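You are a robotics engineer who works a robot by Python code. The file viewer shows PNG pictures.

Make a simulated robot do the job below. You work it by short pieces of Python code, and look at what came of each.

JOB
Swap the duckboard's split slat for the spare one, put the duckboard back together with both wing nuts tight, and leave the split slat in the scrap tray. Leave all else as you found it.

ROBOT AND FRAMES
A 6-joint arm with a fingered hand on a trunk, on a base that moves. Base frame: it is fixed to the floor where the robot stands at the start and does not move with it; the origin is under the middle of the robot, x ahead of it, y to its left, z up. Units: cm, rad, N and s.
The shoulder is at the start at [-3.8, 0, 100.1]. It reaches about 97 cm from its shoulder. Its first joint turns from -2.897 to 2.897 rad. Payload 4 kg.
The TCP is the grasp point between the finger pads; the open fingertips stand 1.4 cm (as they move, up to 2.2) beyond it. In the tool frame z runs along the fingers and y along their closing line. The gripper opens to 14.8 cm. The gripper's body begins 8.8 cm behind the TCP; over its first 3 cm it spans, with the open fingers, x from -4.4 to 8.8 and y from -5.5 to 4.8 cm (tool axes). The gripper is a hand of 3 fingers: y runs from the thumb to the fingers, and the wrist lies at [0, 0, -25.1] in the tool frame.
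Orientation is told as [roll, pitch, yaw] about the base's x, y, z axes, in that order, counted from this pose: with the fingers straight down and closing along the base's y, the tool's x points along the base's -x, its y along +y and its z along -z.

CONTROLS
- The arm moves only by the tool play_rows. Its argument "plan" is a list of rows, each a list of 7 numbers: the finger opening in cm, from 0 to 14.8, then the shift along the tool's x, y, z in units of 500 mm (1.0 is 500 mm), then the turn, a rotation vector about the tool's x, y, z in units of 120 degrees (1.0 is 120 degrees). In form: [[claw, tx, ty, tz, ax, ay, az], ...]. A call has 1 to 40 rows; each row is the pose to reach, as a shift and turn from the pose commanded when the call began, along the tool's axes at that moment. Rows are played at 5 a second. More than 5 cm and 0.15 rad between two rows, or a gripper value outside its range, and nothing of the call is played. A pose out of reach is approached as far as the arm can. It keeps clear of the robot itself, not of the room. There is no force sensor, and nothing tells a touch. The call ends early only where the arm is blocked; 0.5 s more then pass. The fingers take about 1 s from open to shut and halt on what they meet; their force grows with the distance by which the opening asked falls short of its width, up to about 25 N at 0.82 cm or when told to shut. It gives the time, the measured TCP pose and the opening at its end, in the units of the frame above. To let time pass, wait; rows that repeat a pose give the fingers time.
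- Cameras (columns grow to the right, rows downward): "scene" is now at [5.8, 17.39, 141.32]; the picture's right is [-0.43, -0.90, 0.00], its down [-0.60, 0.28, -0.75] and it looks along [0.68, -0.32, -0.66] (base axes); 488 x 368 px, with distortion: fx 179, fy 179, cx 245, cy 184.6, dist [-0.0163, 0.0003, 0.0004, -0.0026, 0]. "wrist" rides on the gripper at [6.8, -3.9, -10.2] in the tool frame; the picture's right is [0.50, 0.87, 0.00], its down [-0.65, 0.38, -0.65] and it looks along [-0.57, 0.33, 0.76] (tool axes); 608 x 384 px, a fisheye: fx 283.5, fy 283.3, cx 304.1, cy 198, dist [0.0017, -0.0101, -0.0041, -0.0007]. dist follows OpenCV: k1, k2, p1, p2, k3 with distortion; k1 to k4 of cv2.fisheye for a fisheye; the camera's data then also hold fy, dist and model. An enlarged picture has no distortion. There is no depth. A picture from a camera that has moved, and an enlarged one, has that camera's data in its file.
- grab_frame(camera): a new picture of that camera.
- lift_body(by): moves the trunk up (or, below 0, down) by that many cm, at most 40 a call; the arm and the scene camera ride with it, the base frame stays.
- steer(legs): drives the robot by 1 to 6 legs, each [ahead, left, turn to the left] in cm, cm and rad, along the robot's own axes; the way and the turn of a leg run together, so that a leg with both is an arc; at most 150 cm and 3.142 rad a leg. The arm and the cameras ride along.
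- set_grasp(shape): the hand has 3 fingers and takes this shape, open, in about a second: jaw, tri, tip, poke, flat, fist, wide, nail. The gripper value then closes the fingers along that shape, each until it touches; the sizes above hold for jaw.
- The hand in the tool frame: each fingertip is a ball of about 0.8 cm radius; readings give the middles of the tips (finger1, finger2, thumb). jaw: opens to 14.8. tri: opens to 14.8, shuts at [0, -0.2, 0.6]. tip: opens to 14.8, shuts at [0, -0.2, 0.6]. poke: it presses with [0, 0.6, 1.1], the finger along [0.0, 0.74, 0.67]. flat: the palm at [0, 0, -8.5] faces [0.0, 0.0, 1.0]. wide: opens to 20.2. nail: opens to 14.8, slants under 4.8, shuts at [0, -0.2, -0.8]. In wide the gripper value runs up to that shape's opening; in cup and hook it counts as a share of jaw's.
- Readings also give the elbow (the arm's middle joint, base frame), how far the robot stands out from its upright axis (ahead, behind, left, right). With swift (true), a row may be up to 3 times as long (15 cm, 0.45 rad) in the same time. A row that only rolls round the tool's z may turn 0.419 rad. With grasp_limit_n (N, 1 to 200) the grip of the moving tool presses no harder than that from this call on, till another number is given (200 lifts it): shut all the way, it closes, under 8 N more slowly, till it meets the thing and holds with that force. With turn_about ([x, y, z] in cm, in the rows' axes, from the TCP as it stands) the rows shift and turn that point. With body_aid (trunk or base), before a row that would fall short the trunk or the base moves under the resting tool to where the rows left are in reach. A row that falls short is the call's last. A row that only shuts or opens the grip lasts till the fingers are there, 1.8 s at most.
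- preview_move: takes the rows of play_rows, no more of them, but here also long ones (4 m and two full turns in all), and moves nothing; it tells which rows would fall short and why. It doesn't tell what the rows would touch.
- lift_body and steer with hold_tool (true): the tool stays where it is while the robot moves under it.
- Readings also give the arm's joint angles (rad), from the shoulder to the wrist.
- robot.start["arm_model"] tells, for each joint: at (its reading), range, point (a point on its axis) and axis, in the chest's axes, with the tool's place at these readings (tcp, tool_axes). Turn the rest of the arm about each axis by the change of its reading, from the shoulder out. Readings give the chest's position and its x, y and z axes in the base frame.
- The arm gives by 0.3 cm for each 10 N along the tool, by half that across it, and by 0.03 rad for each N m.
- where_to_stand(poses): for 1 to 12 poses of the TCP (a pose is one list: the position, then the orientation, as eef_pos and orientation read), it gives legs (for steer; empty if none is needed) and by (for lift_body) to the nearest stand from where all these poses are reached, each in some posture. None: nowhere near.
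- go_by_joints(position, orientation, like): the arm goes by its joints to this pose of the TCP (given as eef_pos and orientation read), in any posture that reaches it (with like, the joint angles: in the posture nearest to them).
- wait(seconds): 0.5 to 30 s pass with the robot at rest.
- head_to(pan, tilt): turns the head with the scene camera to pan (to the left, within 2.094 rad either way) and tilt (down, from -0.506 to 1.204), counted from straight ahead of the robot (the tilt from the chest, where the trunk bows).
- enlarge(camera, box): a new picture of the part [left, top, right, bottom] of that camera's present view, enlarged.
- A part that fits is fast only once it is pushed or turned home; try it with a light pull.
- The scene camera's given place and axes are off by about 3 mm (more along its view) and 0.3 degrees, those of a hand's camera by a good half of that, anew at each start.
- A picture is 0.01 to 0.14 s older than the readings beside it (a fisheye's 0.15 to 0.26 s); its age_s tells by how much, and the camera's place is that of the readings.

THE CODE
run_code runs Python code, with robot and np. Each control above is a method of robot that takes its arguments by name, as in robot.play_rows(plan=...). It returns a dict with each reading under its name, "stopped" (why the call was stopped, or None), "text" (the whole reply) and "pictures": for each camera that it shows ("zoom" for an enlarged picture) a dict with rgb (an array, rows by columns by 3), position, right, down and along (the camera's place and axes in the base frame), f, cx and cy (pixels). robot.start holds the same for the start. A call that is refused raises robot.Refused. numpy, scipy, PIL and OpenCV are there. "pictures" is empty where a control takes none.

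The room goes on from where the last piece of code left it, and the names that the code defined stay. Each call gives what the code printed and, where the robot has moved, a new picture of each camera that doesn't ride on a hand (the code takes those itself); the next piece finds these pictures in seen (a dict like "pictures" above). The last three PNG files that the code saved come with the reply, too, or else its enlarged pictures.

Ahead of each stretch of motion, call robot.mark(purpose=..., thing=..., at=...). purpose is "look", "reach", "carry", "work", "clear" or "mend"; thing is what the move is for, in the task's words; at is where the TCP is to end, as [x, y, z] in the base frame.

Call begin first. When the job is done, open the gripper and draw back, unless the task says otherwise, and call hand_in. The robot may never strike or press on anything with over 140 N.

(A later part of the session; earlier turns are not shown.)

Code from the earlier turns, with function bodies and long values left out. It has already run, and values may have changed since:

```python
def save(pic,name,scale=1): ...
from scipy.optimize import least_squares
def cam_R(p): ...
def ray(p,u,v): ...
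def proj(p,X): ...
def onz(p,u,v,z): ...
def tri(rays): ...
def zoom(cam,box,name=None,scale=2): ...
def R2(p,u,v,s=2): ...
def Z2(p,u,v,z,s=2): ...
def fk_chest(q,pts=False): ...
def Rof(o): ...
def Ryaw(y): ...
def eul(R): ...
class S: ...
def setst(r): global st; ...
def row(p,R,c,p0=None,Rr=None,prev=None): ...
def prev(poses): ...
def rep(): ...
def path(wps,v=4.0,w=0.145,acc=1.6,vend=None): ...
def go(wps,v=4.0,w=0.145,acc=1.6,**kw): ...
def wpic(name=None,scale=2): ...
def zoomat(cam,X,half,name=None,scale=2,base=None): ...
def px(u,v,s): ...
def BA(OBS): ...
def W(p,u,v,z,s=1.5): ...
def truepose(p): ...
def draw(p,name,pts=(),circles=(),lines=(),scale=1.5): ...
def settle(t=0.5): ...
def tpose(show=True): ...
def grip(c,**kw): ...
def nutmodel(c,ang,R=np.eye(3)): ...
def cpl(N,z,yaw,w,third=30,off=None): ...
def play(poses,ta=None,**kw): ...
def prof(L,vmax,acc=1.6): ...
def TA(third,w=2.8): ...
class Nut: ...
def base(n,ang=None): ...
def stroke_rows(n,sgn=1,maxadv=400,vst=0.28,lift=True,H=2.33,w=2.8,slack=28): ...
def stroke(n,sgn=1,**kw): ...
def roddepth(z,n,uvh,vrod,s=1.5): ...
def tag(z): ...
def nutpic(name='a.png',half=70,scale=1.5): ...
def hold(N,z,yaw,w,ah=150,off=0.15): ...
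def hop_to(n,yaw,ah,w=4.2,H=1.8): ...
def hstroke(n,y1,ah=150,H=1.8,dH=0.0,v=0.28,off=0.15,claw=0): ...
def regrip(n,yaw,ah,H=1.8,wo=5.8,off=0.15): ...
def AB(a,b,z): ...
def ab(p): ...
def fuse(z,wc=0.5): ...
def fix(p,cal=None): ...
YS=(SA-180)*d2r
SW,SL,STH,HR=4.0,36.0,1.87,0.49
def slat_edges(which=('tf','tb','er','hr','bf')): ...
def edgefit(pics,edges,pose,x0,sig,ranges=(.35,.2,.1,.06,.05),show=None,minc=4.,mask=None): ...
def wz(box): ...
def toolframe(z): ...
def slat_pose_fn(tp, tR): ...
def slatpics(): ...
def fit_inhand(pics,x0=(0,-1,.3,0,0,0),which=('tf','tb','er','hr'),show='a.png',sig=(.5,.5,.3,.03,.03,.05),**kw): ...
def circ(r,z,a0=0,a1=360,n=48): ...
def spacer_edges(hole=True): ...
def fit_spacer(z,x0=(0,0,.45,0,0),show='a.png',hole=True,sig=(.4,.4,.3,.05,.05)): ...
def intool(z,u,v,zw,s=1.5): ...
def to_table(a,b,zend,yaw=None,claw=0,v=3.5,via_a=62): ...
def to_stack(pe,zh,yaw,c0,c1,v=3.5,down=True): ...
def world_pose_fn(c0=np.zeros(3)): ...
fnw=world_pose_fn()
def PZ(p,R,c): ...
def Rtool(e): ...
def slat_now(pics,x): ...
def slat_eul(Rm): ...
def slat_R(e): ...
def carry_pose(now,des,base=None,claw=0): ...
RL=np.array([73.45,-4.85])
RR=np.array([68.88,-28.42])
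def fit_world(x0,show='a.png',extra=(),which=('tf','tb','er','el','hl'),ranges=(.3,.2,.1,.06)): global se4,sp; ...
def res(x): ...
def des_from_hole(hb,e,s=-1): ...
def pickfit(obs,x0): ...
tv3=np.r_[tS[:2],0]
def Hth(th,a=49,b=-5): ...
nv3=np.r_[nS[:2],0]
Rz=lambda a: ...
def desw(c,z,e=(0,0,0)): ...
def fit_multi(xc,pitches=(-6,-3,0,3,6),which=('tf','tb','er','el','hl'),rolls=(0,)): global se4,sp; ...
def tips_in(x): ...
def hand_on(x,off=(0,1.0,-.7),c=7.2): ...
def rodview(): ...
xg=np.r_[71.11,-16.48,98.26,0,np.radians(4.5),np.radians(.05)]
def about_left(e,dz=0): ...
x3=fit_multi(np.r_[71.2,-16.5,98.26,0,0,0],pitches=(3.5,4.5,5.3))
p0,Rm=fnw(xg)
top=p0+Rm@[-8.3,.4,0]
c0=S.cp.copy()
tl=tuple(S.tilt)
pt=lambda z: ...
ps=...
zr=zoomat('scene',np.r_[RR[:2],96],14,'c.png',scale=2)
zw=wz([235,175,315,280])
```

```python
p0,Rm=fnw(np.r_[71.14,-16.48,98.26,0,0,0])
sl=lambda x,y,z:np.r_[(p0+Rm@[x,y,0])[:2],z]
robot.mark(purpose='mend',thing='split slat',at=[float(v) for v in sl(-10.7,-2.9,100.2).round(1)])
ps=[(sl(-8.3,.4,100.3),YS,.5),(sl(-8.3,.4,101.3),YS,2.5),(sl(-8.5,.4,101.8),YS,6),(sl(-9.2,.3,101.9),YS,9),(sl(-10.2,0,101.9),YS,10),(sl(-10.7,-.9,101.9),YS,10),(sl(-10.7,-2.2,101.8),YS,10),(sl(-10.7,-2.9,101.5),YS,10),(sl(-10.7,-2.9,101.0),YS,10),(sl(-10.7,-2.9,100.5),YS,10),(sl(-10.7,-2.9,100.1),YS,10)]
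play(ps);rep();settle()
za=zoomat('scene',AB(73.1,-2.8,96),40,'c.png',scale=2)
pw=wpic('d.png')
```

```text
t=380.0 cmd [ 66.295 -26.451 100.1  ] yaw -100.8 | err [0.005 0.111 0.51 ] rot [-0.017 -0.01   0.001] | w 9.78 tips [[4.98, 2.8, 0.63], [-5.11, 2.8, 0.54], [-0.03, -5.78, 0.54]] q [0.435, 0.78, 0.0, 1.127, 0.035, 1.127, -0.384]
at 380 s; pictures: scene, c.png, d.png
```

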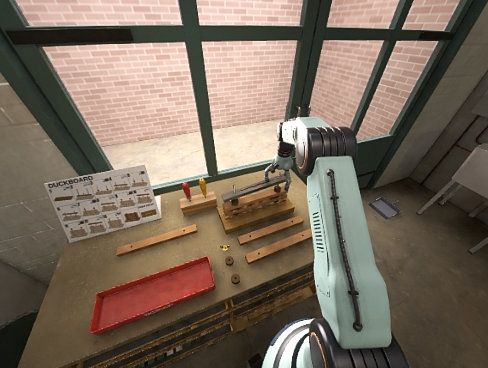

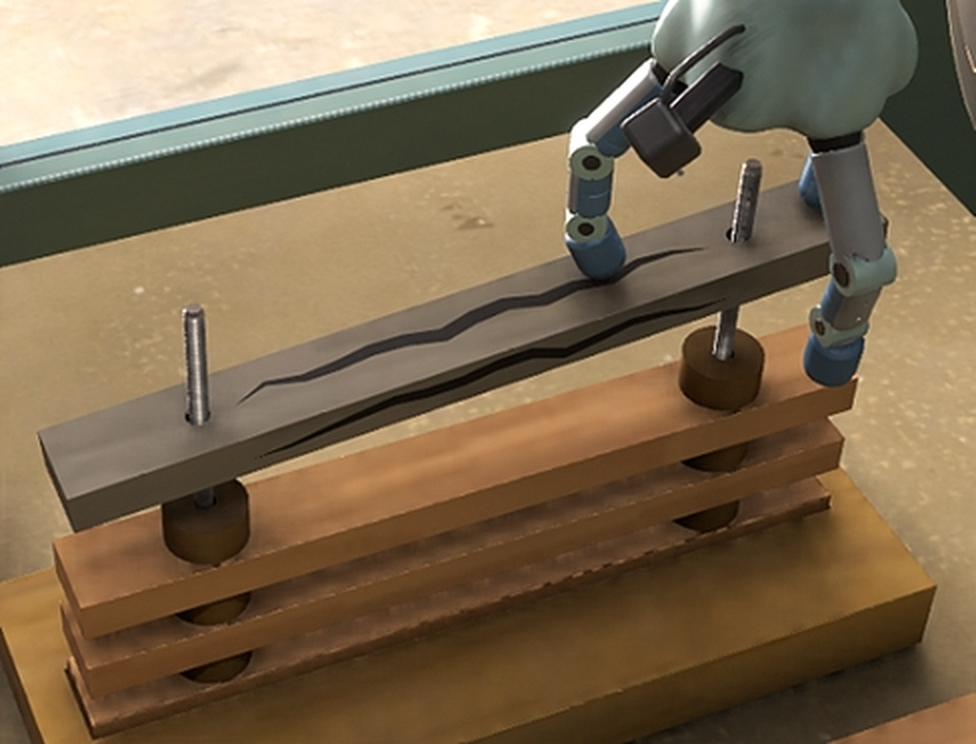

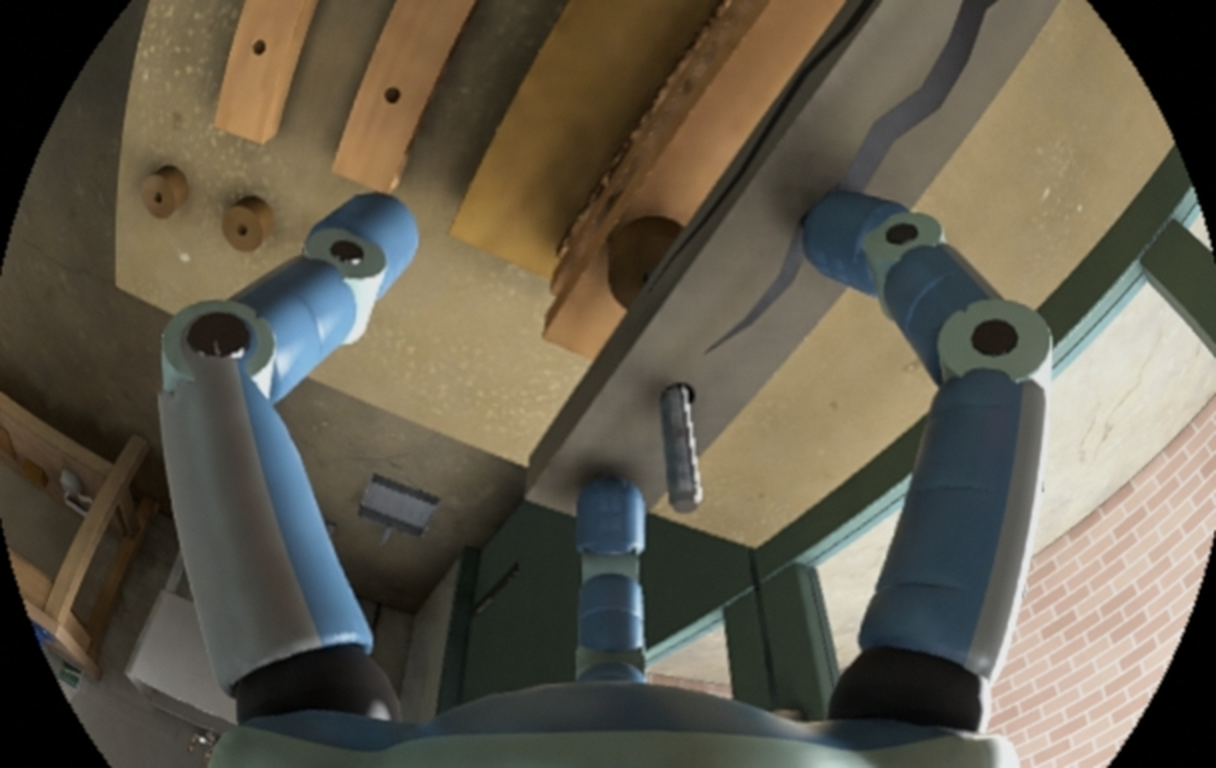

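```python
for z_ in (99.7,99.3,98.9):
    play([(sl(-10.7,-2.9,z_),YS,10)]);rep()
    if S.p[2]-S.cp[2]<.35: break
settle()
za=zoomat('scene',AB(73.1,-2.8,96),40,'c.png',scale=2)
pw=wpic('d.png')
```

```text
t=381.1 cmd [ 66.295 -26.451  99.7  ] yaw -100.8 | err [-0.035  0.031  0.86 ] rot [-0.032 -0.013  0.003] | w 9.94 tips [[4.98, 2.8, 0.63], [-5.03, 2.89, 0.51], [-0.03, -5.78, 0.54]] q [0.431, 0.773, 0.0, 1.143, 0.023, 1.105, -0.375]
t=381.7 cmd [ 66.295 -26.451  99.3  ] yaw -100.8 | err [-0.075  0.011  1.06 ] rot [-0.045 -0.021  0.001] | w 9.95 tips [[4.98, 2.8, 0.63], [-5.03, 2.89, 0.51], [-0.03, -5.78, 0.54]] q [0.429, 0.768, 0.0, 1.155, 0.016, 1.087, -0.37]
t=382.2 cmd [ 66.295 -26.451  98.9  ] yaw -100.8 | err [ 0.085 -0.019  1.52 ] rot [-0.056 -0.028  0.002] | w 10.02 tips [[4.98, 2.8, 0.63], [-5.11, 2.93, 0.57], [-0.03, -5.78, 0.54]] q [0.426, 0.761, 0.0, 1.173, 0.007, 1.068, -0.363]
at 383 s; pictures: scene, c.png, d.png
```

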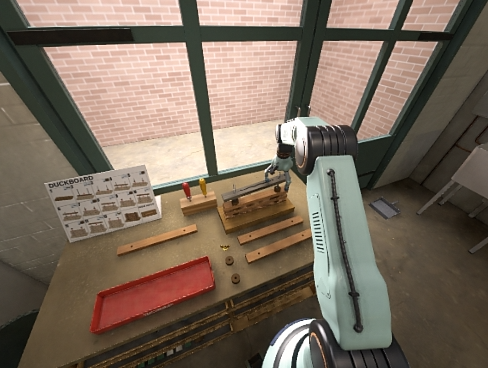

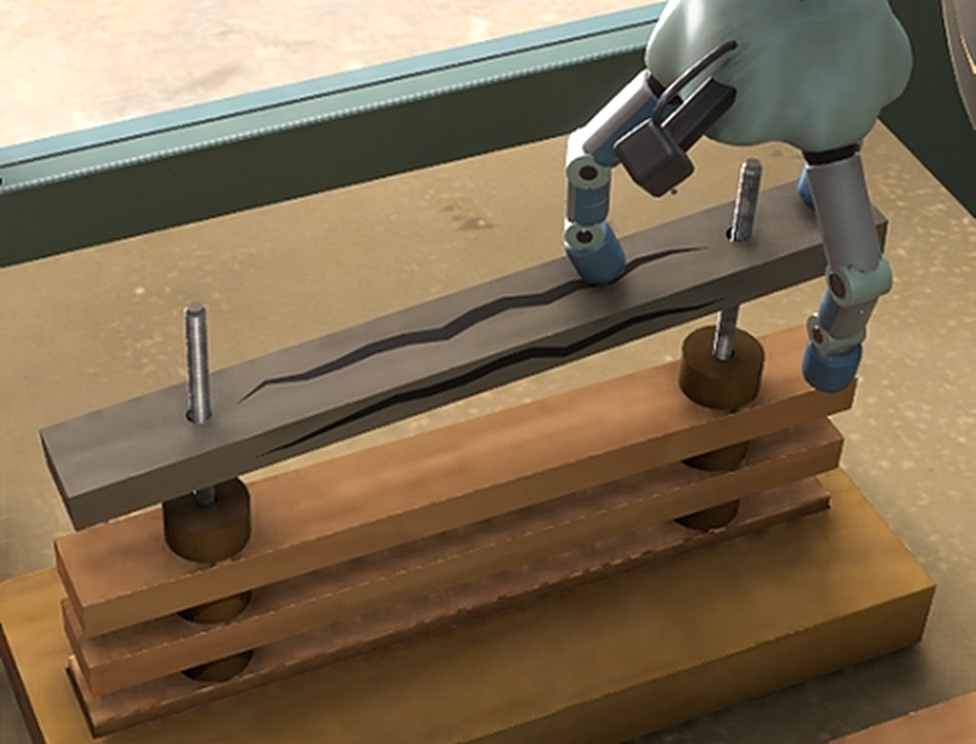

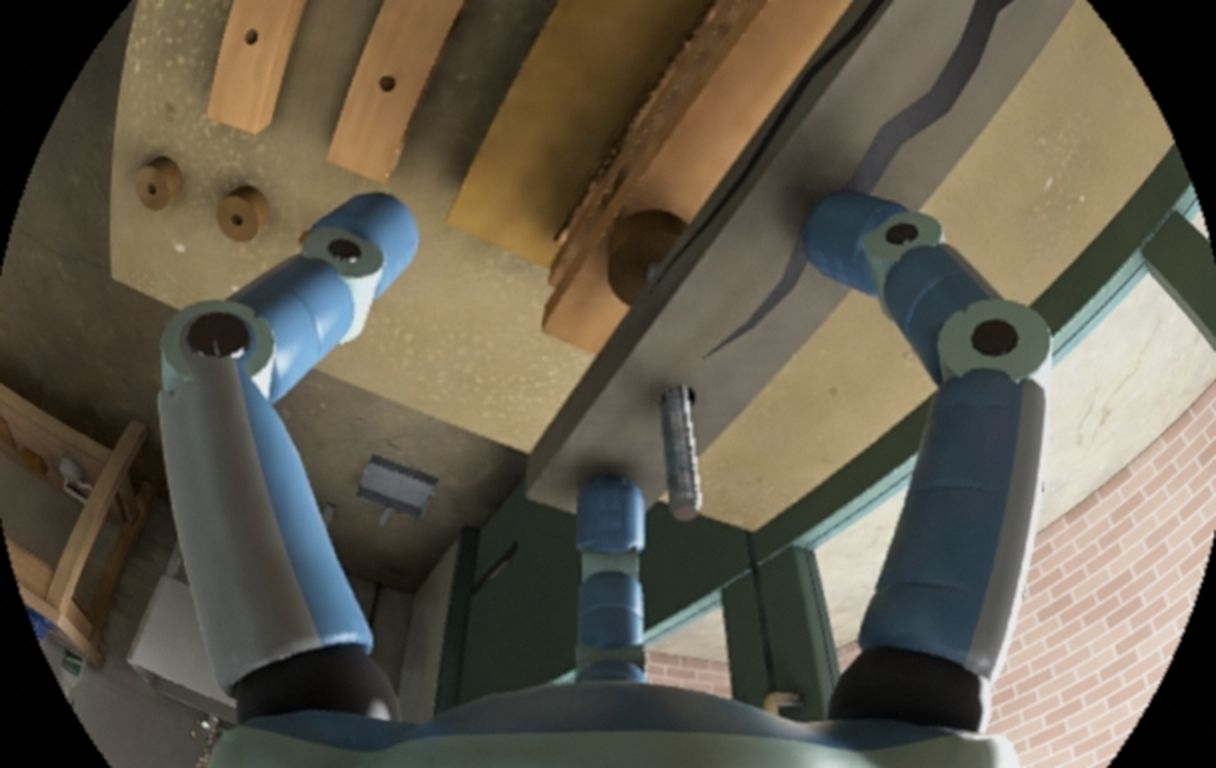

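```python
for dx,z_ in ((.4,99.4),(.8,99.5),(1.2,99.5),(1.6,99.5)):
    play([(sl(-10.7+dx,-2.9,z_),YS,10)]);rep()
    if S.p[2]-S.cp[2]<.35: break
settle()
za=zoomat('scene',AB(73.1,-2.8,96),40,'c.png',scale=2)
pw=wpic('d.png')
```

```text
t=383.4 cmd [ 66.37  -26.058  99.4  ] yaw -100.8 | err [-0.06  -0.062  1.1  ] rot [-0.046 -0.021 -0.002] | w 10.17 tips [[4.98, 2.8, 0.63], [-5.31, 3.0, 0.65], [-0.03, -5.78, 0.54]] q [0.422, 0.761, 0.0, 1.169, 0.014, 1.082, -0.36]
t=384.1 cmd [ 66.444 -25.665  99.5  ] yaw -100.8 | err [ 0.046 -0.225  0.95 ] rot [-0.044 -0.016 -0.003] | w 10.32 tips [[4.98, 2.8, 0.63], [-5.47, 2.95, 0.61], [-0.03, -5.78, 0.54]] q [0.419, 0.761, 0.0, 1.168, 0.014, 1.086, -0.354]
t=384.8 cmd [ 66.519 -25.272  99.5  ] yaw -100.8 | err [-0.039 -0.288  0.98 ] rot [-0.043 -0.015 -0.006] | w 10.33 tips [[4.98, 2.8, 0.63], [-5.59, 3.05, 0.49], [-0.03, -5.78, 0.54]] q [0.414, 0.757, 0.0, 1.175, 0.014, 1.086, -0.346]
t=385.5 cmd [ 66.594 -24.879  99.5  ] yaw -100.8 | err [-0.064 -0.471  0.94 ] rot [-0.04  -0.019 -0.005] | w 10.01 tips [[4.98, 2.8, 0.63], [-4.91, 3.08, 0.49], [-0.03, -5.78, 0.54]] q [0.41, 0.756, 0.0, 1.178, 0.016, 1.084, -0.344]
at 386 s; pictures: scene, c.png, d.png
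```

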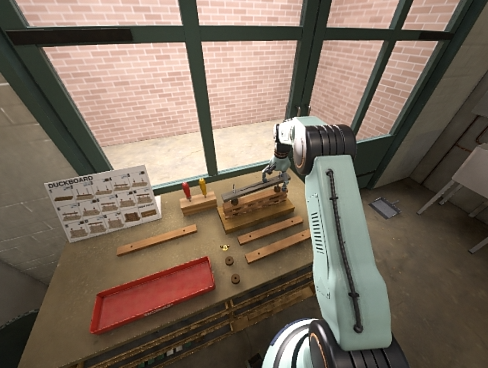

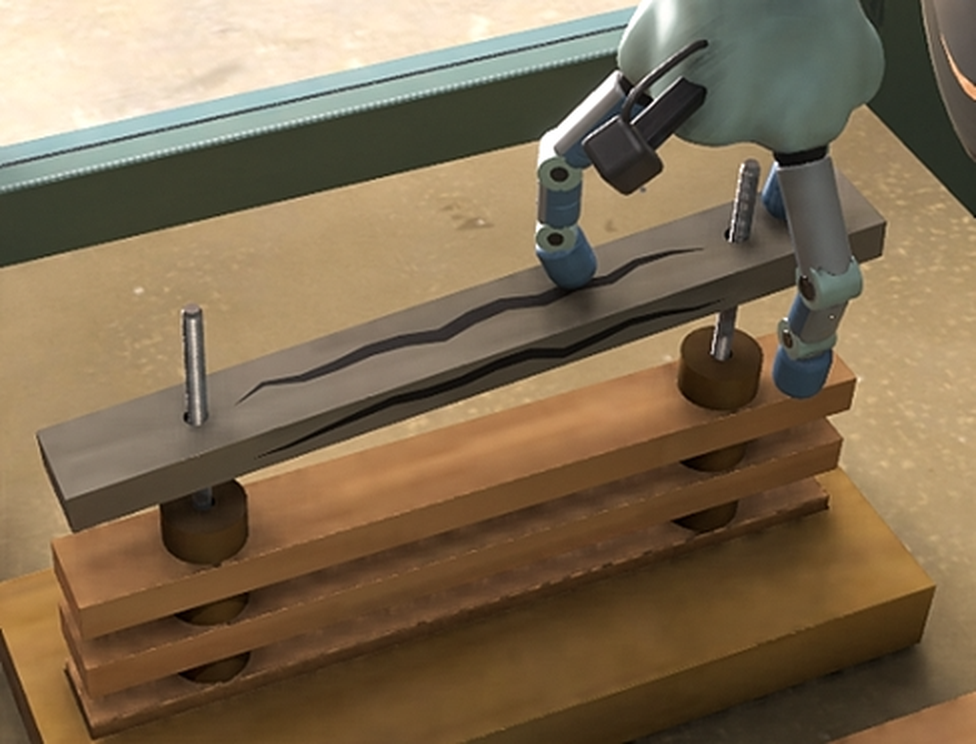

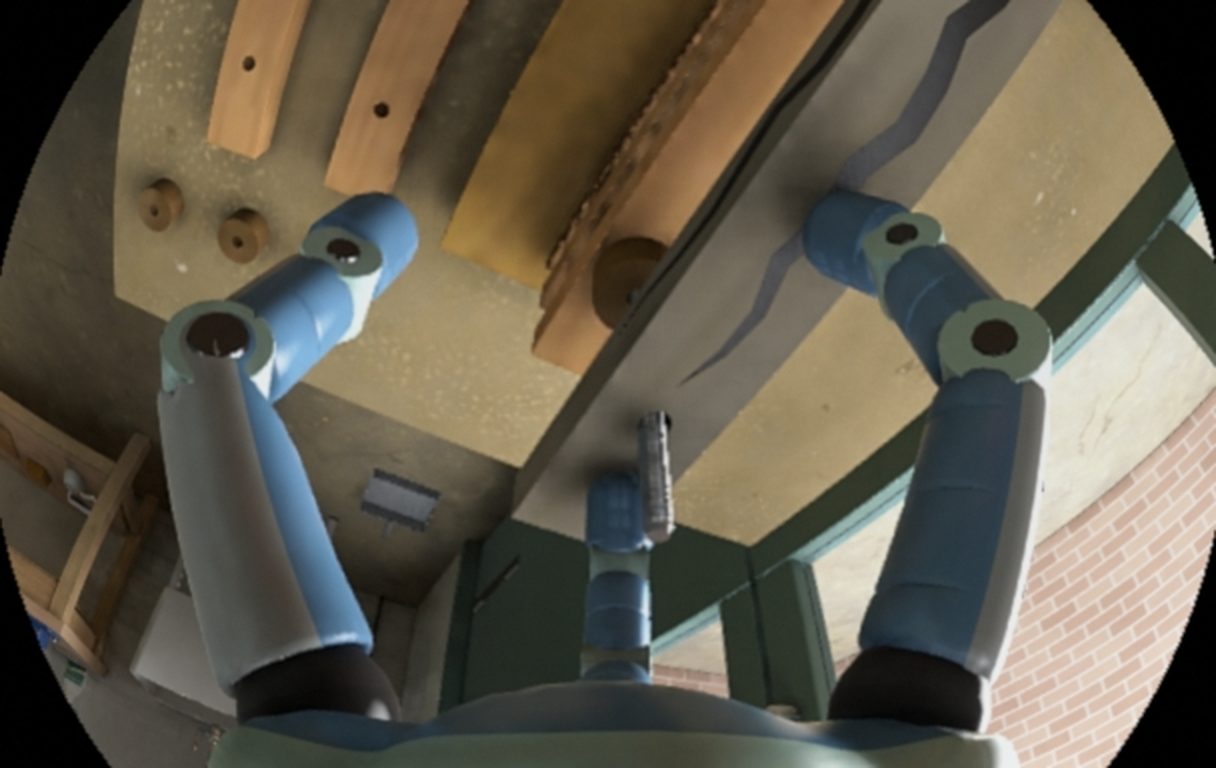

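```python
play([(sl(-9.6,-2.9,100.4),YS,10),(sl(-9.6,-2.9,101.3),YS,10)]);rep();settle()
tpose()
hw=zoomat('wrist',np.r_[RR[:2],99.2],22,'a.png',scale=1.5);tag(hw)
hl_=zoomat('scene',np.r_[RL[:2],97.3],5,'b.png',scale=2)
hr_=zoomat('scene',np.r_[RR[:2],98.3],6,'c.png',scale=2)
```

```text
t=386.9 cmd [ 66.5   -25.371 101.3  ] yaw -100.8 | err [-0.15   0.051 -0.01 ] rot [-0.003 -0.001 -0.002] | w 9.68 tips [[4.98, 2.8, 0.63], [-4.47, 2.72, 0.74], [-0.03, -5.78, 0.54]] q [0.424, 0.768, 0.0, 1.124, 0.045, 1.155, -0.375]
campose [ 66.492 -25.365 101.391] err [-0.008  0.005  0.091] rot [ 0.001  0.    -0.   ] | read err [-0.17   0.031 -0.02 ]
at 387 s; pictures: scene, a.png, b.png, c.png
```

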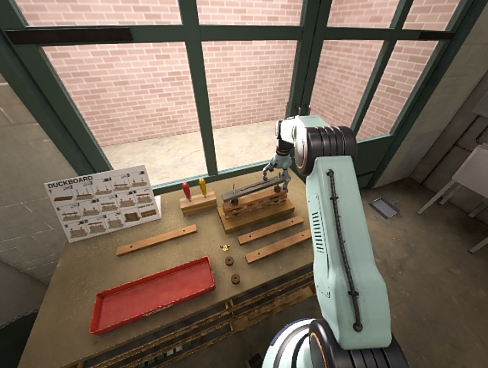

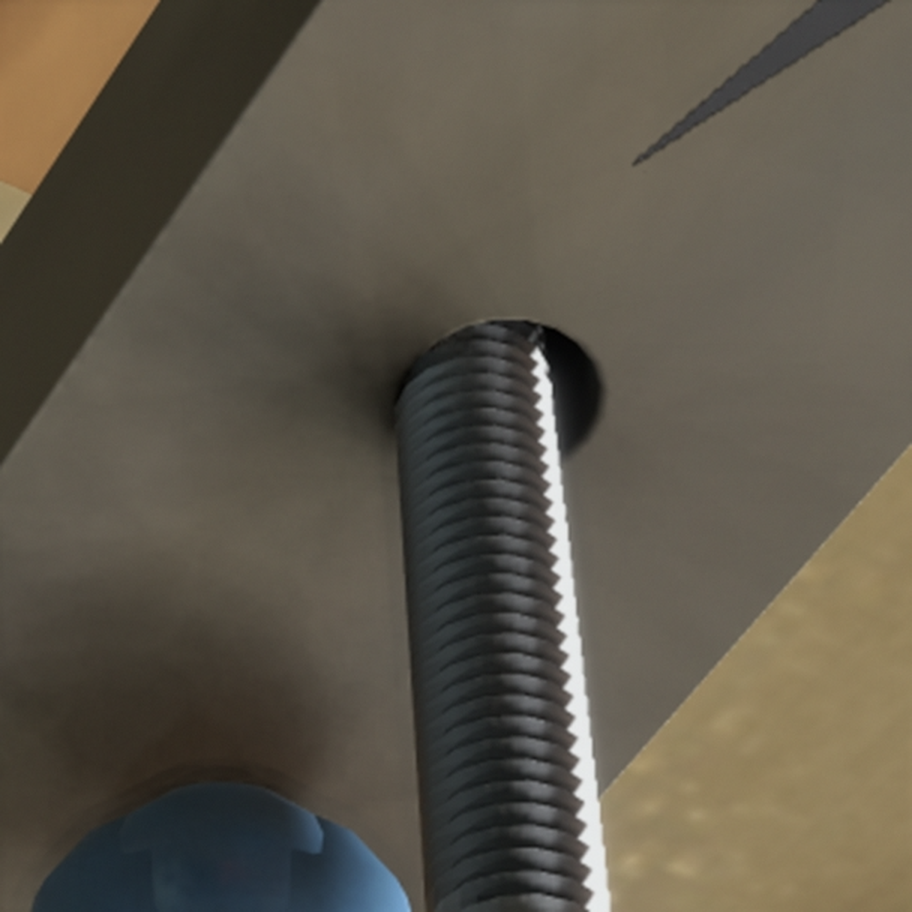

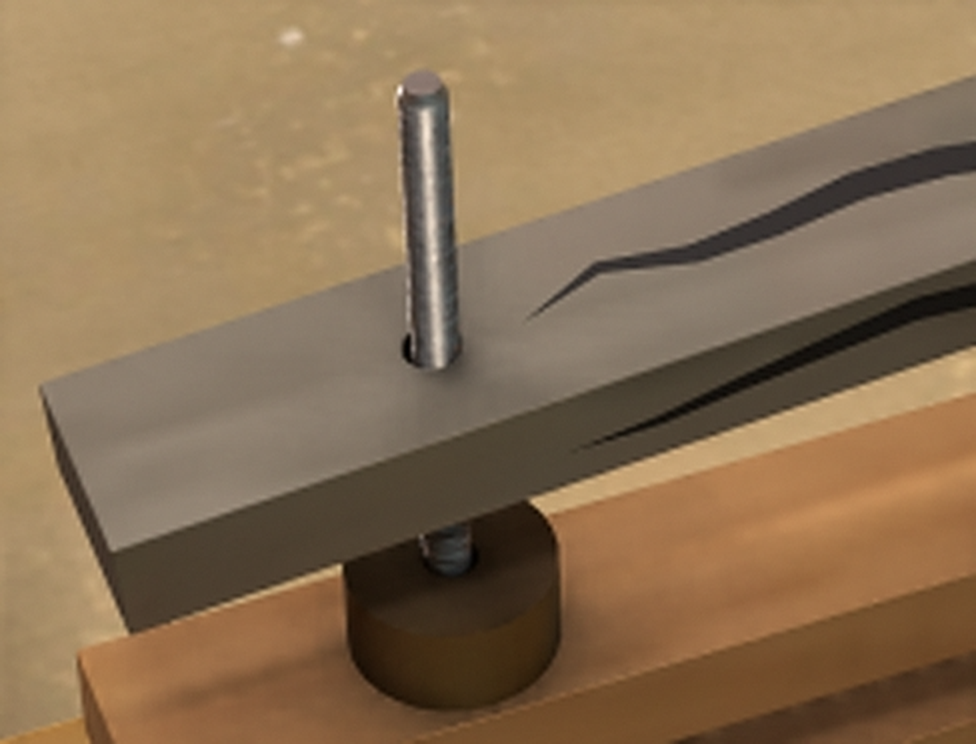

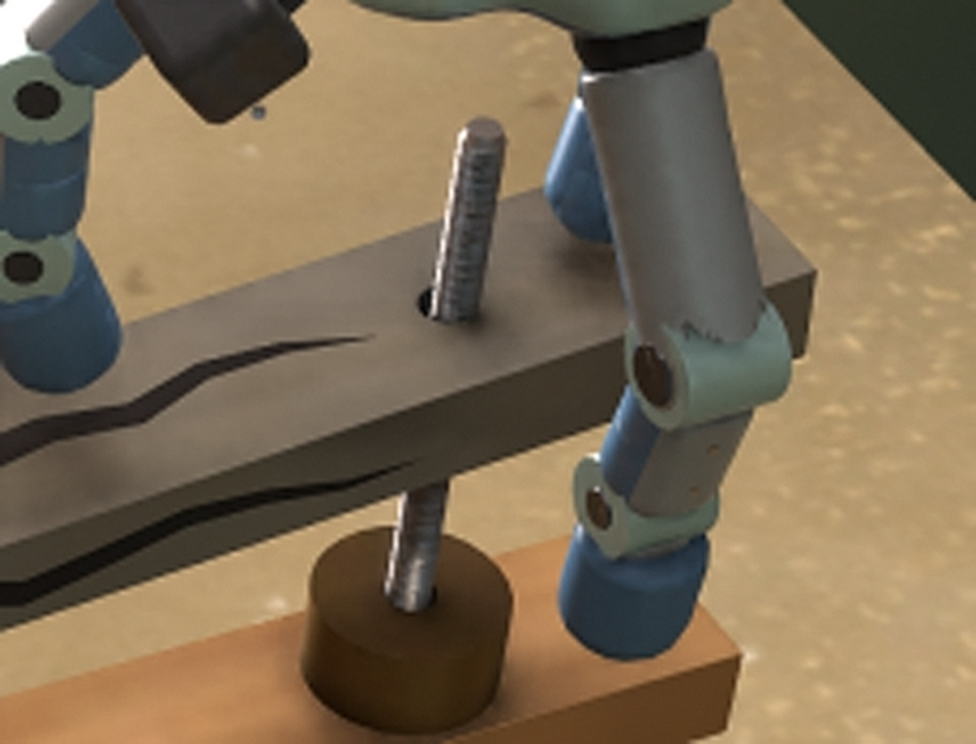

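```python
q=fix(hw);p0_,Rm_=fnw(np.r_[71.14,-16.48,98.26,0,np.radians(4.5),0])
def onplane(q,u,v,s):
    o,d=ray(q,*px(u,v,s));n=Rm_[:,2];t=((p0_-o)@n)/(d@n);return Rm_.T@(o+t*d-p0_)
rim=[(397,405),(410,372),(440,342),(480,322),(520,320),(560,332),(590,358),(603,392),(595,425),(572,452)]
P=np.array([onplane(q,u,v,1.5)[:2] for u,v in rim])
s=least_squares(lambda c:np.hypot(P[:,0]-c[0],P[:,1]-c[1])-c[2],[-12,0,.5]);print('hole',s.x,s.fun.round(3))
Lp=np.array([onplane(q,u,v,1.5)[:2] for u,v in ((398,420),(425,900))]);Rp=np.array([onplane(q,u,v,1.5)[:2] for u,v in ((551,380),(610,900))])
for nm,A in (('L',Lp),('R',Rp)):
    d=A[1]-A[0];d/=np.linalg.norm(d);n=np.array([-d[1],d[0]]);print(nm,'dir',d,'n',n,'offset from hole centre',(A[0]-s.x[:2])@n)
print('HR',HR)
xx=fit_multi(np.r_[71.14,-16.48,98.26,0,0,0],pitches=(4.,4.8))
```

```text
hole [-11.904   0.006   0.503] [ 0.009 -0.006 -0.01   0.008  0.004 -0.002 -0.004  0.004  0.002 -0.004]
L dir [-0.827  0.562] n [-0.562 -0.827] offset from hole centre 0.5099476368554137
R dir [-0.785  0.62 ] n [-0.62  -0.785] offset from hole centre -0.2588490043446543
HR 0.49
slat [ 71.267 -16.525  98.11 ] [-0.033  4.393  0.27 ] {'tf': (135, 135), 'tb': (72, 82), 'er': (14, 14), 'el': (17, 19), 'hl': (22, 26)}
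 hole top [ 68.98  -28.269  99.029] bottom [ 68.95  -28.419  97.035]
 hole top [73.555 -4.781 97.191] bottom [73.524 -4.931 95.197]
at 387 s; pictures: b.png
```

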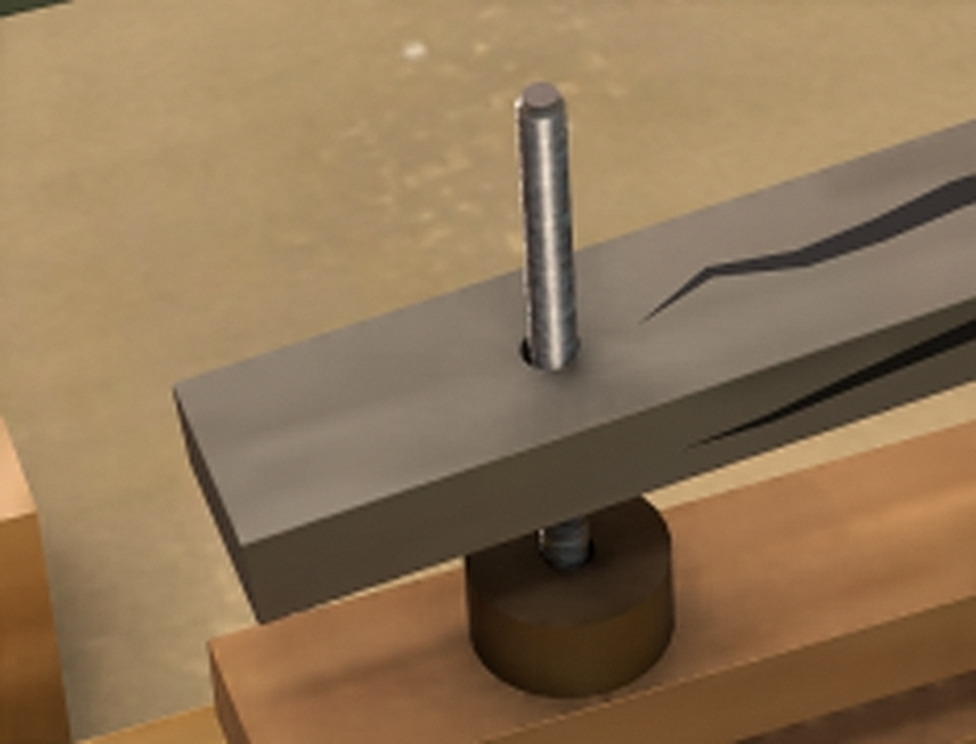

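```python
y2=YS-np.radians(15);pe=lambda z:sl(-16.2,0,z)
robot.mark(purpose='mend',thing='split slat',at=[float(v) for v in pe(99.5).round(1)])
wps=[(sl(-10,-2.7,103.6),YS-.02,9.5),(sl(-13,-1.4,105.0),YS-.12,6),(pe(104.7),y2,2.0),(pe(102.6),y2,.5),(pe(101.3),y2,.5)]
ps=path(wps,v=2.5,acc=1.6)
rows=[];pv=np.zeros(3)
for e in ps:
    r_,pv=row(e[0],Ryaw(e[1]),e[2],prev=pv);rows.append(r_)
print(robot.preview_move(plan=rows)['text'][:600])
```

```text
every row is in reach
fingertips at the last pose, as now bent (base frame): [[72.9, -29.1, 100.6], [68.5, -38.2, 100.6], [62.9, -29.9, 100.6]]
at 387 s; pictures: scene
```

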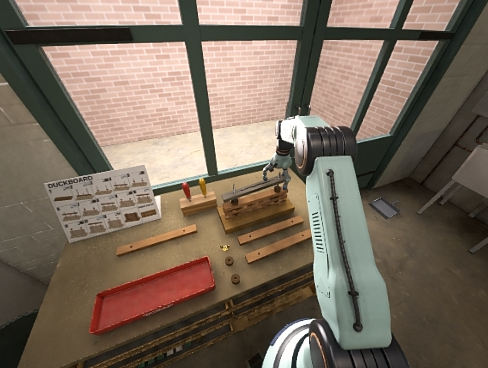

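```python
play(ps+[(pe(100.7),y2,.5),(pe(100.1),y2,.5)]);rep()
pw=wpic('d.png')
for z_ in (99.4,98.9,98.5):
    e0=S.p[2]-S.cp[2]
    play([(pe((S.cp[2]+z_)/2),y2,.5),(pe(z_),y2,.5)]);rep()
    if S.p[2]-S.cp[2]<e0: break
settle();rep()
za=zoomat('scene',AB(73.1,-2.8,96),40,'c.png',scale=2)
pw=wpic('a.png')
```

```text
t=389.7 cmd [ 68.118 -32.396 100.1  ] yaw -115.8 | err [-0.128  0.076  0.38 ] rot [-0.002 -0.005  0.004] | w 1.26 tips [[0.68, 0.3, 0.24], [-0.62, 0.28, 0.16], [-0.04, -0.85, 0.24]] q [0.501, 0.979, 0.0, 0.742, 0.051, 1.328, -0.188]
t=390.6 cmd [ 68.118 -32.396  99.4  ] yaw -115.8 | err [-0.128  0.096  1.03 ] rot [-0.005 -0.001  0.004] | w 1.3 tips [[0.68, 0.3, 0.24], [-0.42, 0.23, 0.19], [-0.06, -0.7, 0.14]] q [0.499, 0.988, 0.0, 0.728, 0.045, 1.339, -0.183]
t=391.4 cmd [ 68.118 -32.396  98.9  ] yaw -115.8 | err [-0.018  0.006 -0.05 ] rot [-0.001  0.     0.001] | w 0.75 tips [[0.82, 0.37, 0.42], [-0.79, 0.34, 0.4], [-0.02, -0.91, 0.57]] q [0.499, 1.0, 0.0, 0.745, 0.049, 1.311, -0.187]
t=391.9 cmd [ 68.118 -32.396  98.9  ] yaw -115.8 | err [ 0.022 -0.034 -0.05 ] rot [-0.001  0.     0.001] | w 0.63 tips [[0.63, 0.37, 0.42], [-0.79, 0.34, 0.4], [-0.02, -0.83, 0.44]] q [0.499, 0.998, 0.0, 0.747, 0.051, 1.309, -0.187]
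at 392 s; pictures: scene, d.png, c.png, a.png
```

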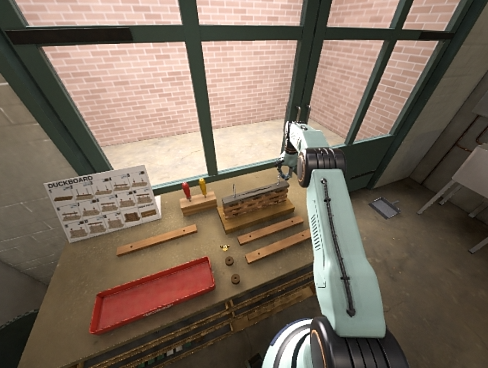

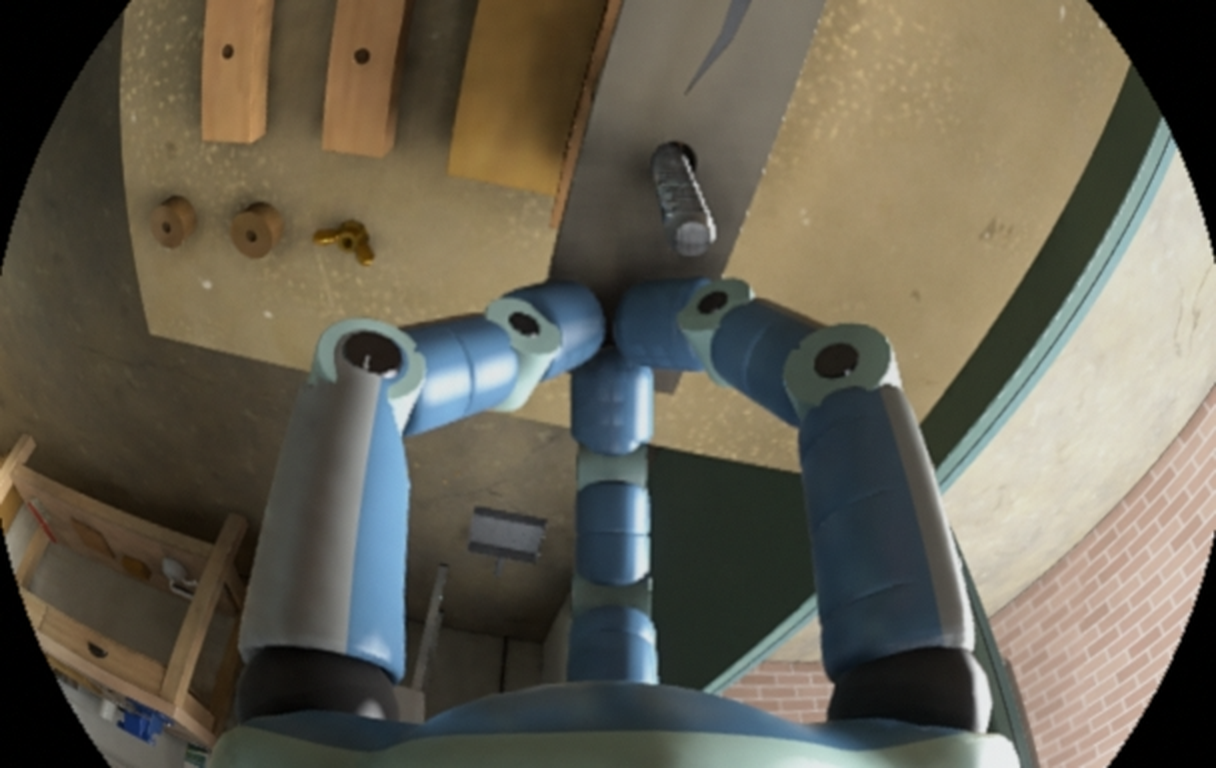

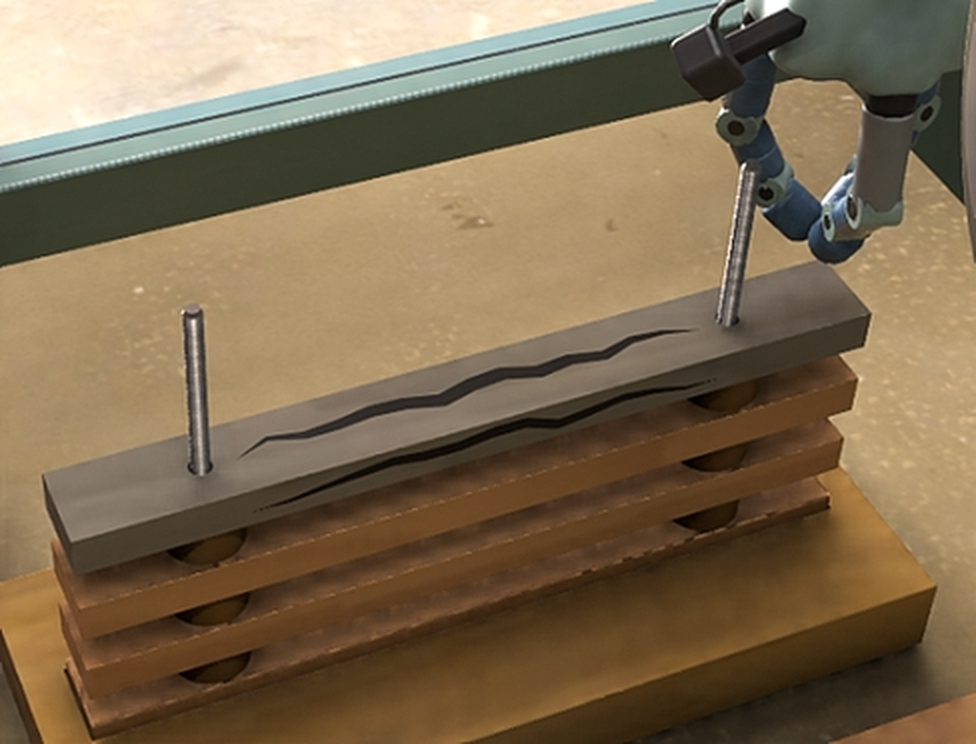

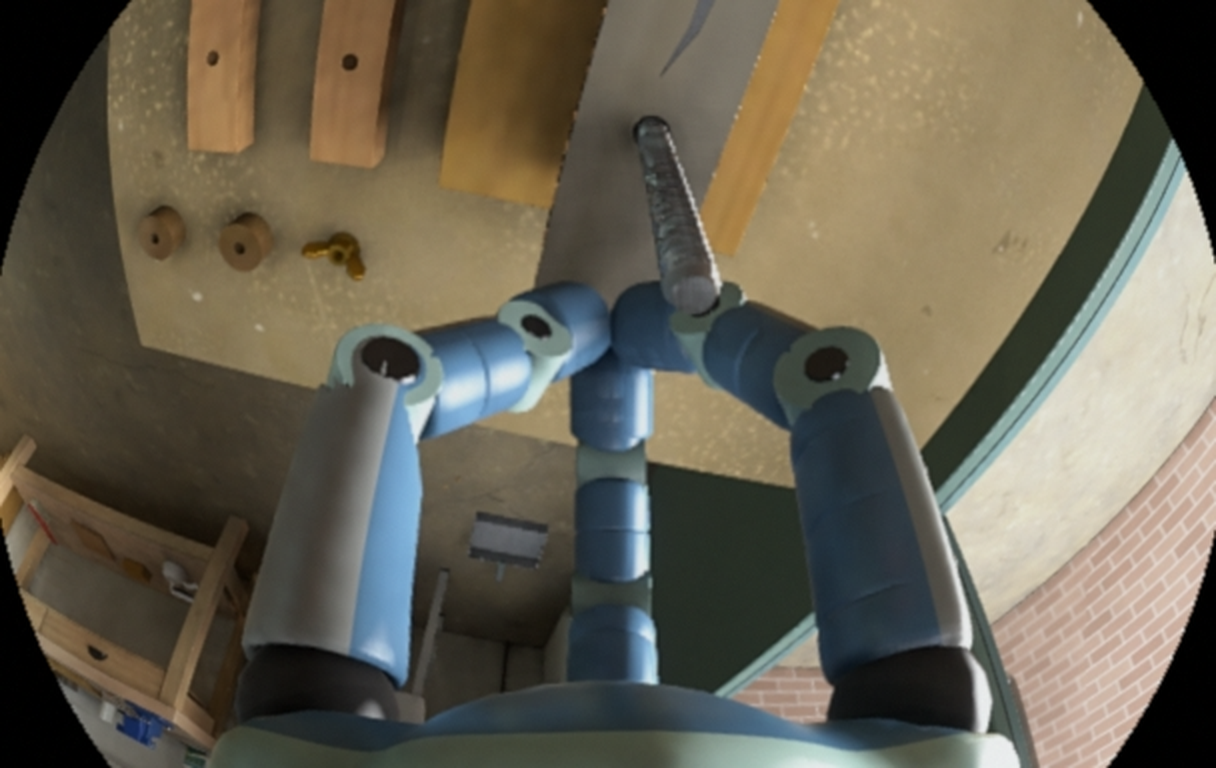

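```python
xs=np.r_[71.14,-16.66,94.37,0,0,0]
g=hand_on(xs,(0,1.13,-.78));print(g)
robot.mark(purpose='reach',thing='split slat',at=[float(v) for v in g[0].round(1)])
wps=[(pe(103.2),y2,.5),(sl(-13,.3,105.0),y2+.08,3),(sl(-6,.9,104.2),YS-.03,6),(np.r_[g[0][:2],99],YS,7.0),(g[0],YS,7.0)]
play(path(wps,v=3.0,acc=1.8),grasp_limit_n=12);rep();settle()
x3=fit_multi(xs,pitches=(0,));tips_in(x3)
```

```text
(array([ 72.25 , -16.871,  93.59 ]), np.float64(-1.7584192213842869), 7.2, (np.float64(0.0), np.float64(0.0)))
t=394.8 cmd [ 72.25  -16.871  93.59 ] yaw -100.8 | err [-0.06  -0.059 -0.02 ] rot [ 0.001 -0.    -0.001] | w 6.88 tips [[3.63, 2.13, 0.59], [-3.78, 2.16, 0.59], [0.06, -4.26, 0.56]] q [0.264, 0.897, 0.0, 1.096, 0.033, 1.051, -0.211]
slat [ 71.21  -16.581  94.398] [-0.322 -0.002  0.329] {'tf': (141, 141), 'tb': (148, 150), 'er': (8, 11), 'el': (18, 19), 'hl': (20, 28)}
 hole top [ 68.904 -28.357  94.397] bottom [ 68.893 -28.355  92.397]
 hole top [73.515 -4.804 94.398] bottom [73.504 -4.802 92.398]
slat in tool [ 0.215 -1.051 -0.873] tips in slat [[3.43, 3.18, -1.43], [-3.98, 3.24, -1.44], [-0.17, -3.19, -1.46]]
at 395 s; pictures: scene, b.png
```

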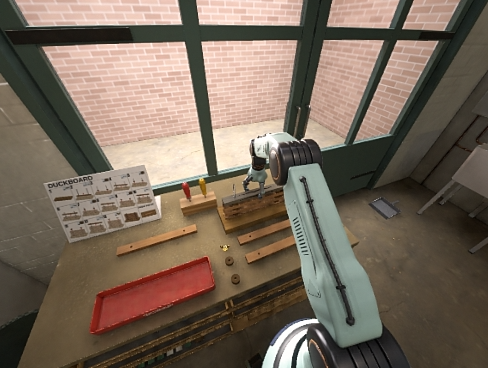

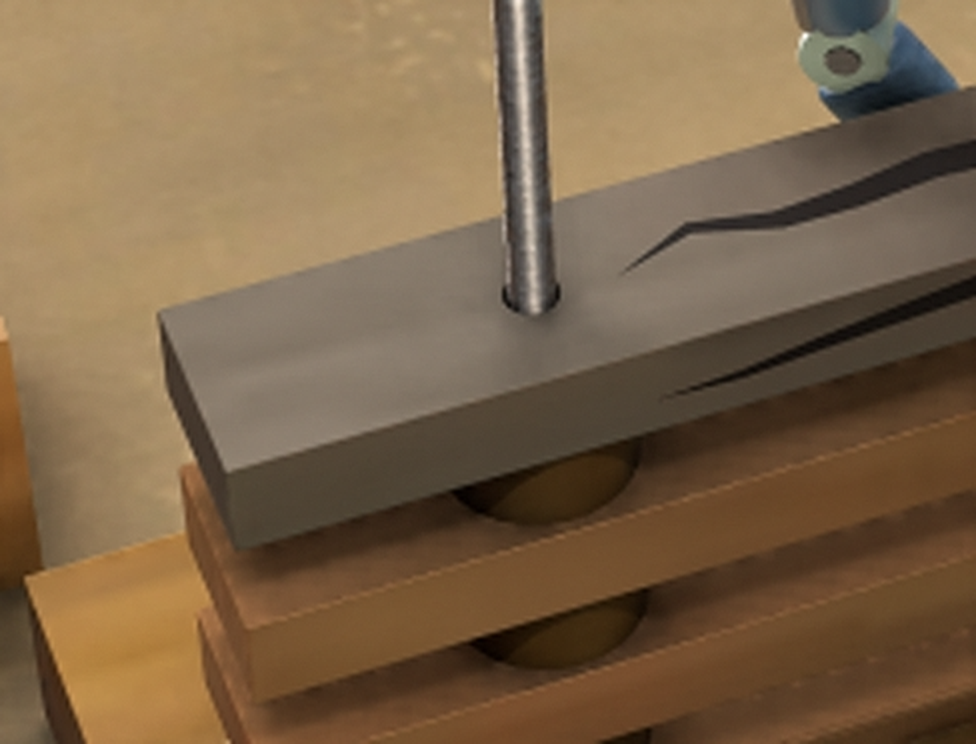

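```python
pc=S.cp+tv3*.17+nv3*.05+[0,0,.06]
play([(pc,YS,7.0)]);grip(4.6,grasp_limit_n=12);settle(.8);rep()
x3=fit_multi(x3,pitches=(0,));tips_in(x3)
robot.mark(purpose='carry',thing='split slat',at=[float(pc[0]),float(pc[1]),105.3])
cen=np.array([71.16,-16.62])
d=np.r_[cen-x3[:2],0];print('corr',d)
play([(pc+d*.7+[0,0,.2],YS,4.6),(pc+d*.7+[0,0,.6],YS,4.6)]);rep();settle()
x0=x3.copy();x0[2]+=.55;x0[:2]=cen
x3=fit_multi(x0,pitches=(-1.5,0,1.5));tips_in(x3)
```

```text
t=397.0 cmd [ 72.331 -16.713  93.65 ] yaw -100.8 | err [-0.111 -0.107 -0.18 ] rot [ 0.001  0.002 -0.001] | w 4.51 tips [[1.88, 1.47, 0.27], [-1.76, 1.3, 0.28], [-0.01, -3.19, 0.56]] q [0.26, 0.899, 0.0, 1.094, 0.031, 1.052, -0.208]
t=397.8 cmd [ 72.331 -16.713  93.65 ] yaw -100.8 | err [-0.081 -0.037 -0.1  ] rot [ 0.001  0.002 -0.001] | w 4.57 tips [[2.29, 1.53, 0.51], [-2.31, 1.54, 0.44], [0.04, -3.21, 0.62]] q [0.26, 0.897, 0.0, 1.094, 0.031, 1.054, -0.209]
slat [ 71.38  -16.617  94.39 ] [-0.173  0.075  0.251] {'tf': (134, 134), 'tb': (138, 138), 'er': (6, 10), 'el': (18, 19), 'hl': (22, 26)}
 hole top [ 69.09  -28.397  94.406] bottom [ 69.083 -28.398  92.406]
 hole top [73.669 -4.838 94.374] bottom [73.663 -4.839 92.374]
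slat in tool [ 0.052 -0.872 -0.652] tips in slat [[2.25, 2.4, -1.15], [-2.35, 2.43, -1.09], [-0.02, -2.33, -1.28]]
corr [-0.22  -0.003  0.   ]
t=398.6 cmd [ 72.177 -16.715  94.25 ] yaw -100.8 | err [-0.067  0.025 -0.06 ] rot [ 0.001 -0.    -0.001] | w 4.4 tips [[2.4, 1.61, 0.61], [-2.39, 1.57, 0.63], [0.0, -3.33, 0.61]] q [0.26, 0.885, 0.0, 1.103, 0.031, 1.056, -0.209]
slat [ 71.318 -16.591  94.44 ] [-0.381  0.004  0.208] {'tf': (135, 135), 'tb': (141, 142), 'er': (9, 11), 'el': (18, 19), 'hl': (22, 27)}
 hole top [ 69.037 -28.373  94.441] bottom [ 69.024 -28.37   92.441]
 hole top [73.599 -4.81  94.439] bottom [73.586 -4.808 92.439]
slat in tool [-0.075 -0.826 -0.28 ] tips in slat [[2.49, 2.43, -0.87], [-2.3, 2.41, -0.9], [0.07, -2.5, -0.91]]
at 399 s; pictures: scene, b.png
```

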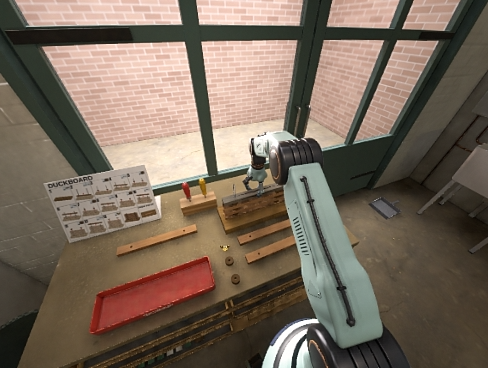

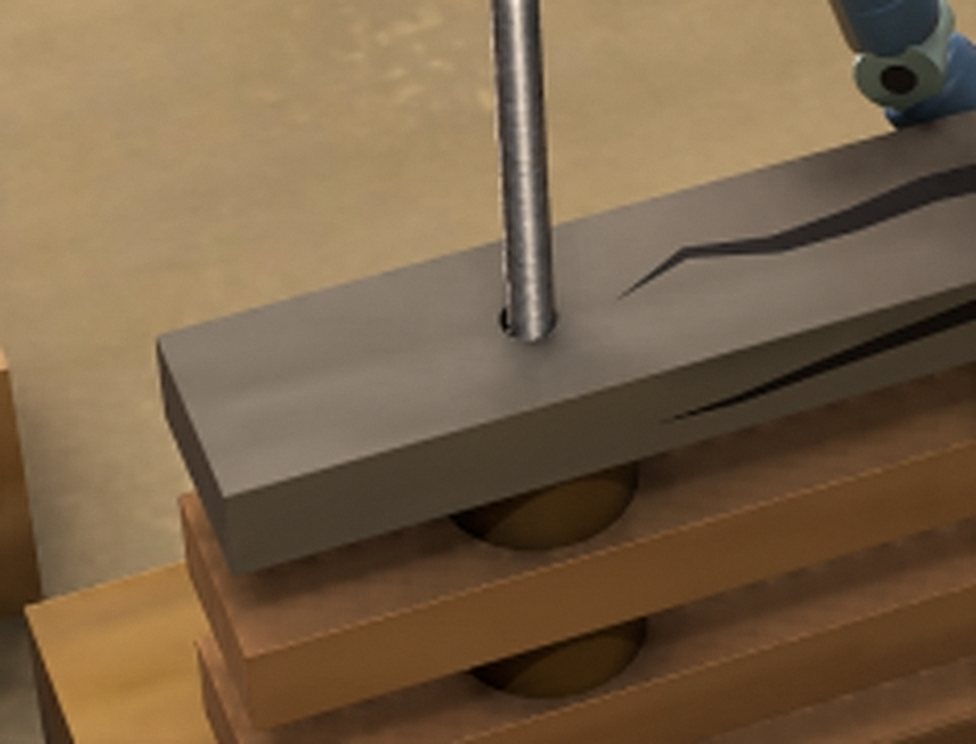

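```python
g=hand_on(np.r_[71.16,-16.61,94.38,0,0,0],(0,.97,-.75));print(g[0])
robot.mark(purpose='mend',thing='split slat',at=[float(v) for v in g[0].round(1)])
play([(S.cp,YS,6.0),(g[0],YS,6.0),(g[0],YS,6.0)],grasp_limit_n=8)
grip(3.4,grasp_limit_n=8)
for i in range(3): settle(.6);rep()
x3=fit_multi(x3,pitches=(0,));tips_in(x3)
```

```text
[ 72.113 -16.791  93.63 ]
t=401.6 cmd [ 72.113 -16.791  93.63 ] yaw -100.8 | err [ 0.087  0.051 -0.04 ] rot [ 0.001 -0.    -0.001] | w 4.67 tips [[2.27, 1.55, 0.54], [-2.28, 1.66, 0.51], [-0.03, -3.28, 0.63]] q [0.26, 0.894, 0.0, 1.103, 0.031, 1.047, -0.209]
t=402.2 cmd [ 72.113 -16.791  93.63 ] yaw -100.8 | err [ 0.087  0.051 -0.03 ] rot [ 0.001 -0.    -0.001] | w 4.62 tips [[2.12, 1.62, 0.45], [-2.11, 1.58, 0.49], [-0.03, -3.28, 0.63]] q [0.26, 0.894, 0.0, 1.105, 0.031, 1.047, -0.209]
t=402.8 cmd [ 72.113 -16.791  93.63 ] yaw -100.8 | err [ 0.087  0.051 -0.03 ] rot [ 0.001 -0.    -0.001] | w 4.6 tips [[2.12, 1.62, 0.45], [-2.11, 1.58, 0.49], [-0.03, -3.28, 0.63]] q [0.26, 0.894, 0.0, 1.105, 0.031, 1.047, -0.209]
t=403.4 cmd [ 72.113 -16.791  93.63 ] yaw -100.8 | err [ 0.097  0.051 -0.03 ] rot [ 0.001 -0.    -0.001] | w 4.61 tips [[2.12, 1.62, 0.45], [-2.02, 1.59, 0.37], [0.01, -3.38, 0.58]] q [0.26, 0.894, 0.0, 1.105, 0.031, 1.047, -0.209]
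slat [ 71.237 -16.582  94.44 ] [ 0.507 -0.033  0.169] {'tf': (137, 137), 'tb': (133, 140), 'er': (3, 10), 'el': (18, 19), 'hl': (20, 26)}
 hole top [ 68.964 -28.365  94.433] bottom [ 68.981 -28.367  92.434]
 hole top [73.51  -4.799 94.447] bottom [73.527 -4.801 92.447]
slat in tool [ 0.039 -0.965 -0.905] tips in slat [[2.09, 2.57, -1.37], [-2.05, 2.55, -1.29], [-0.04, -2.42, -1.47]]
at 403 s; pictures: scene, b.png
```

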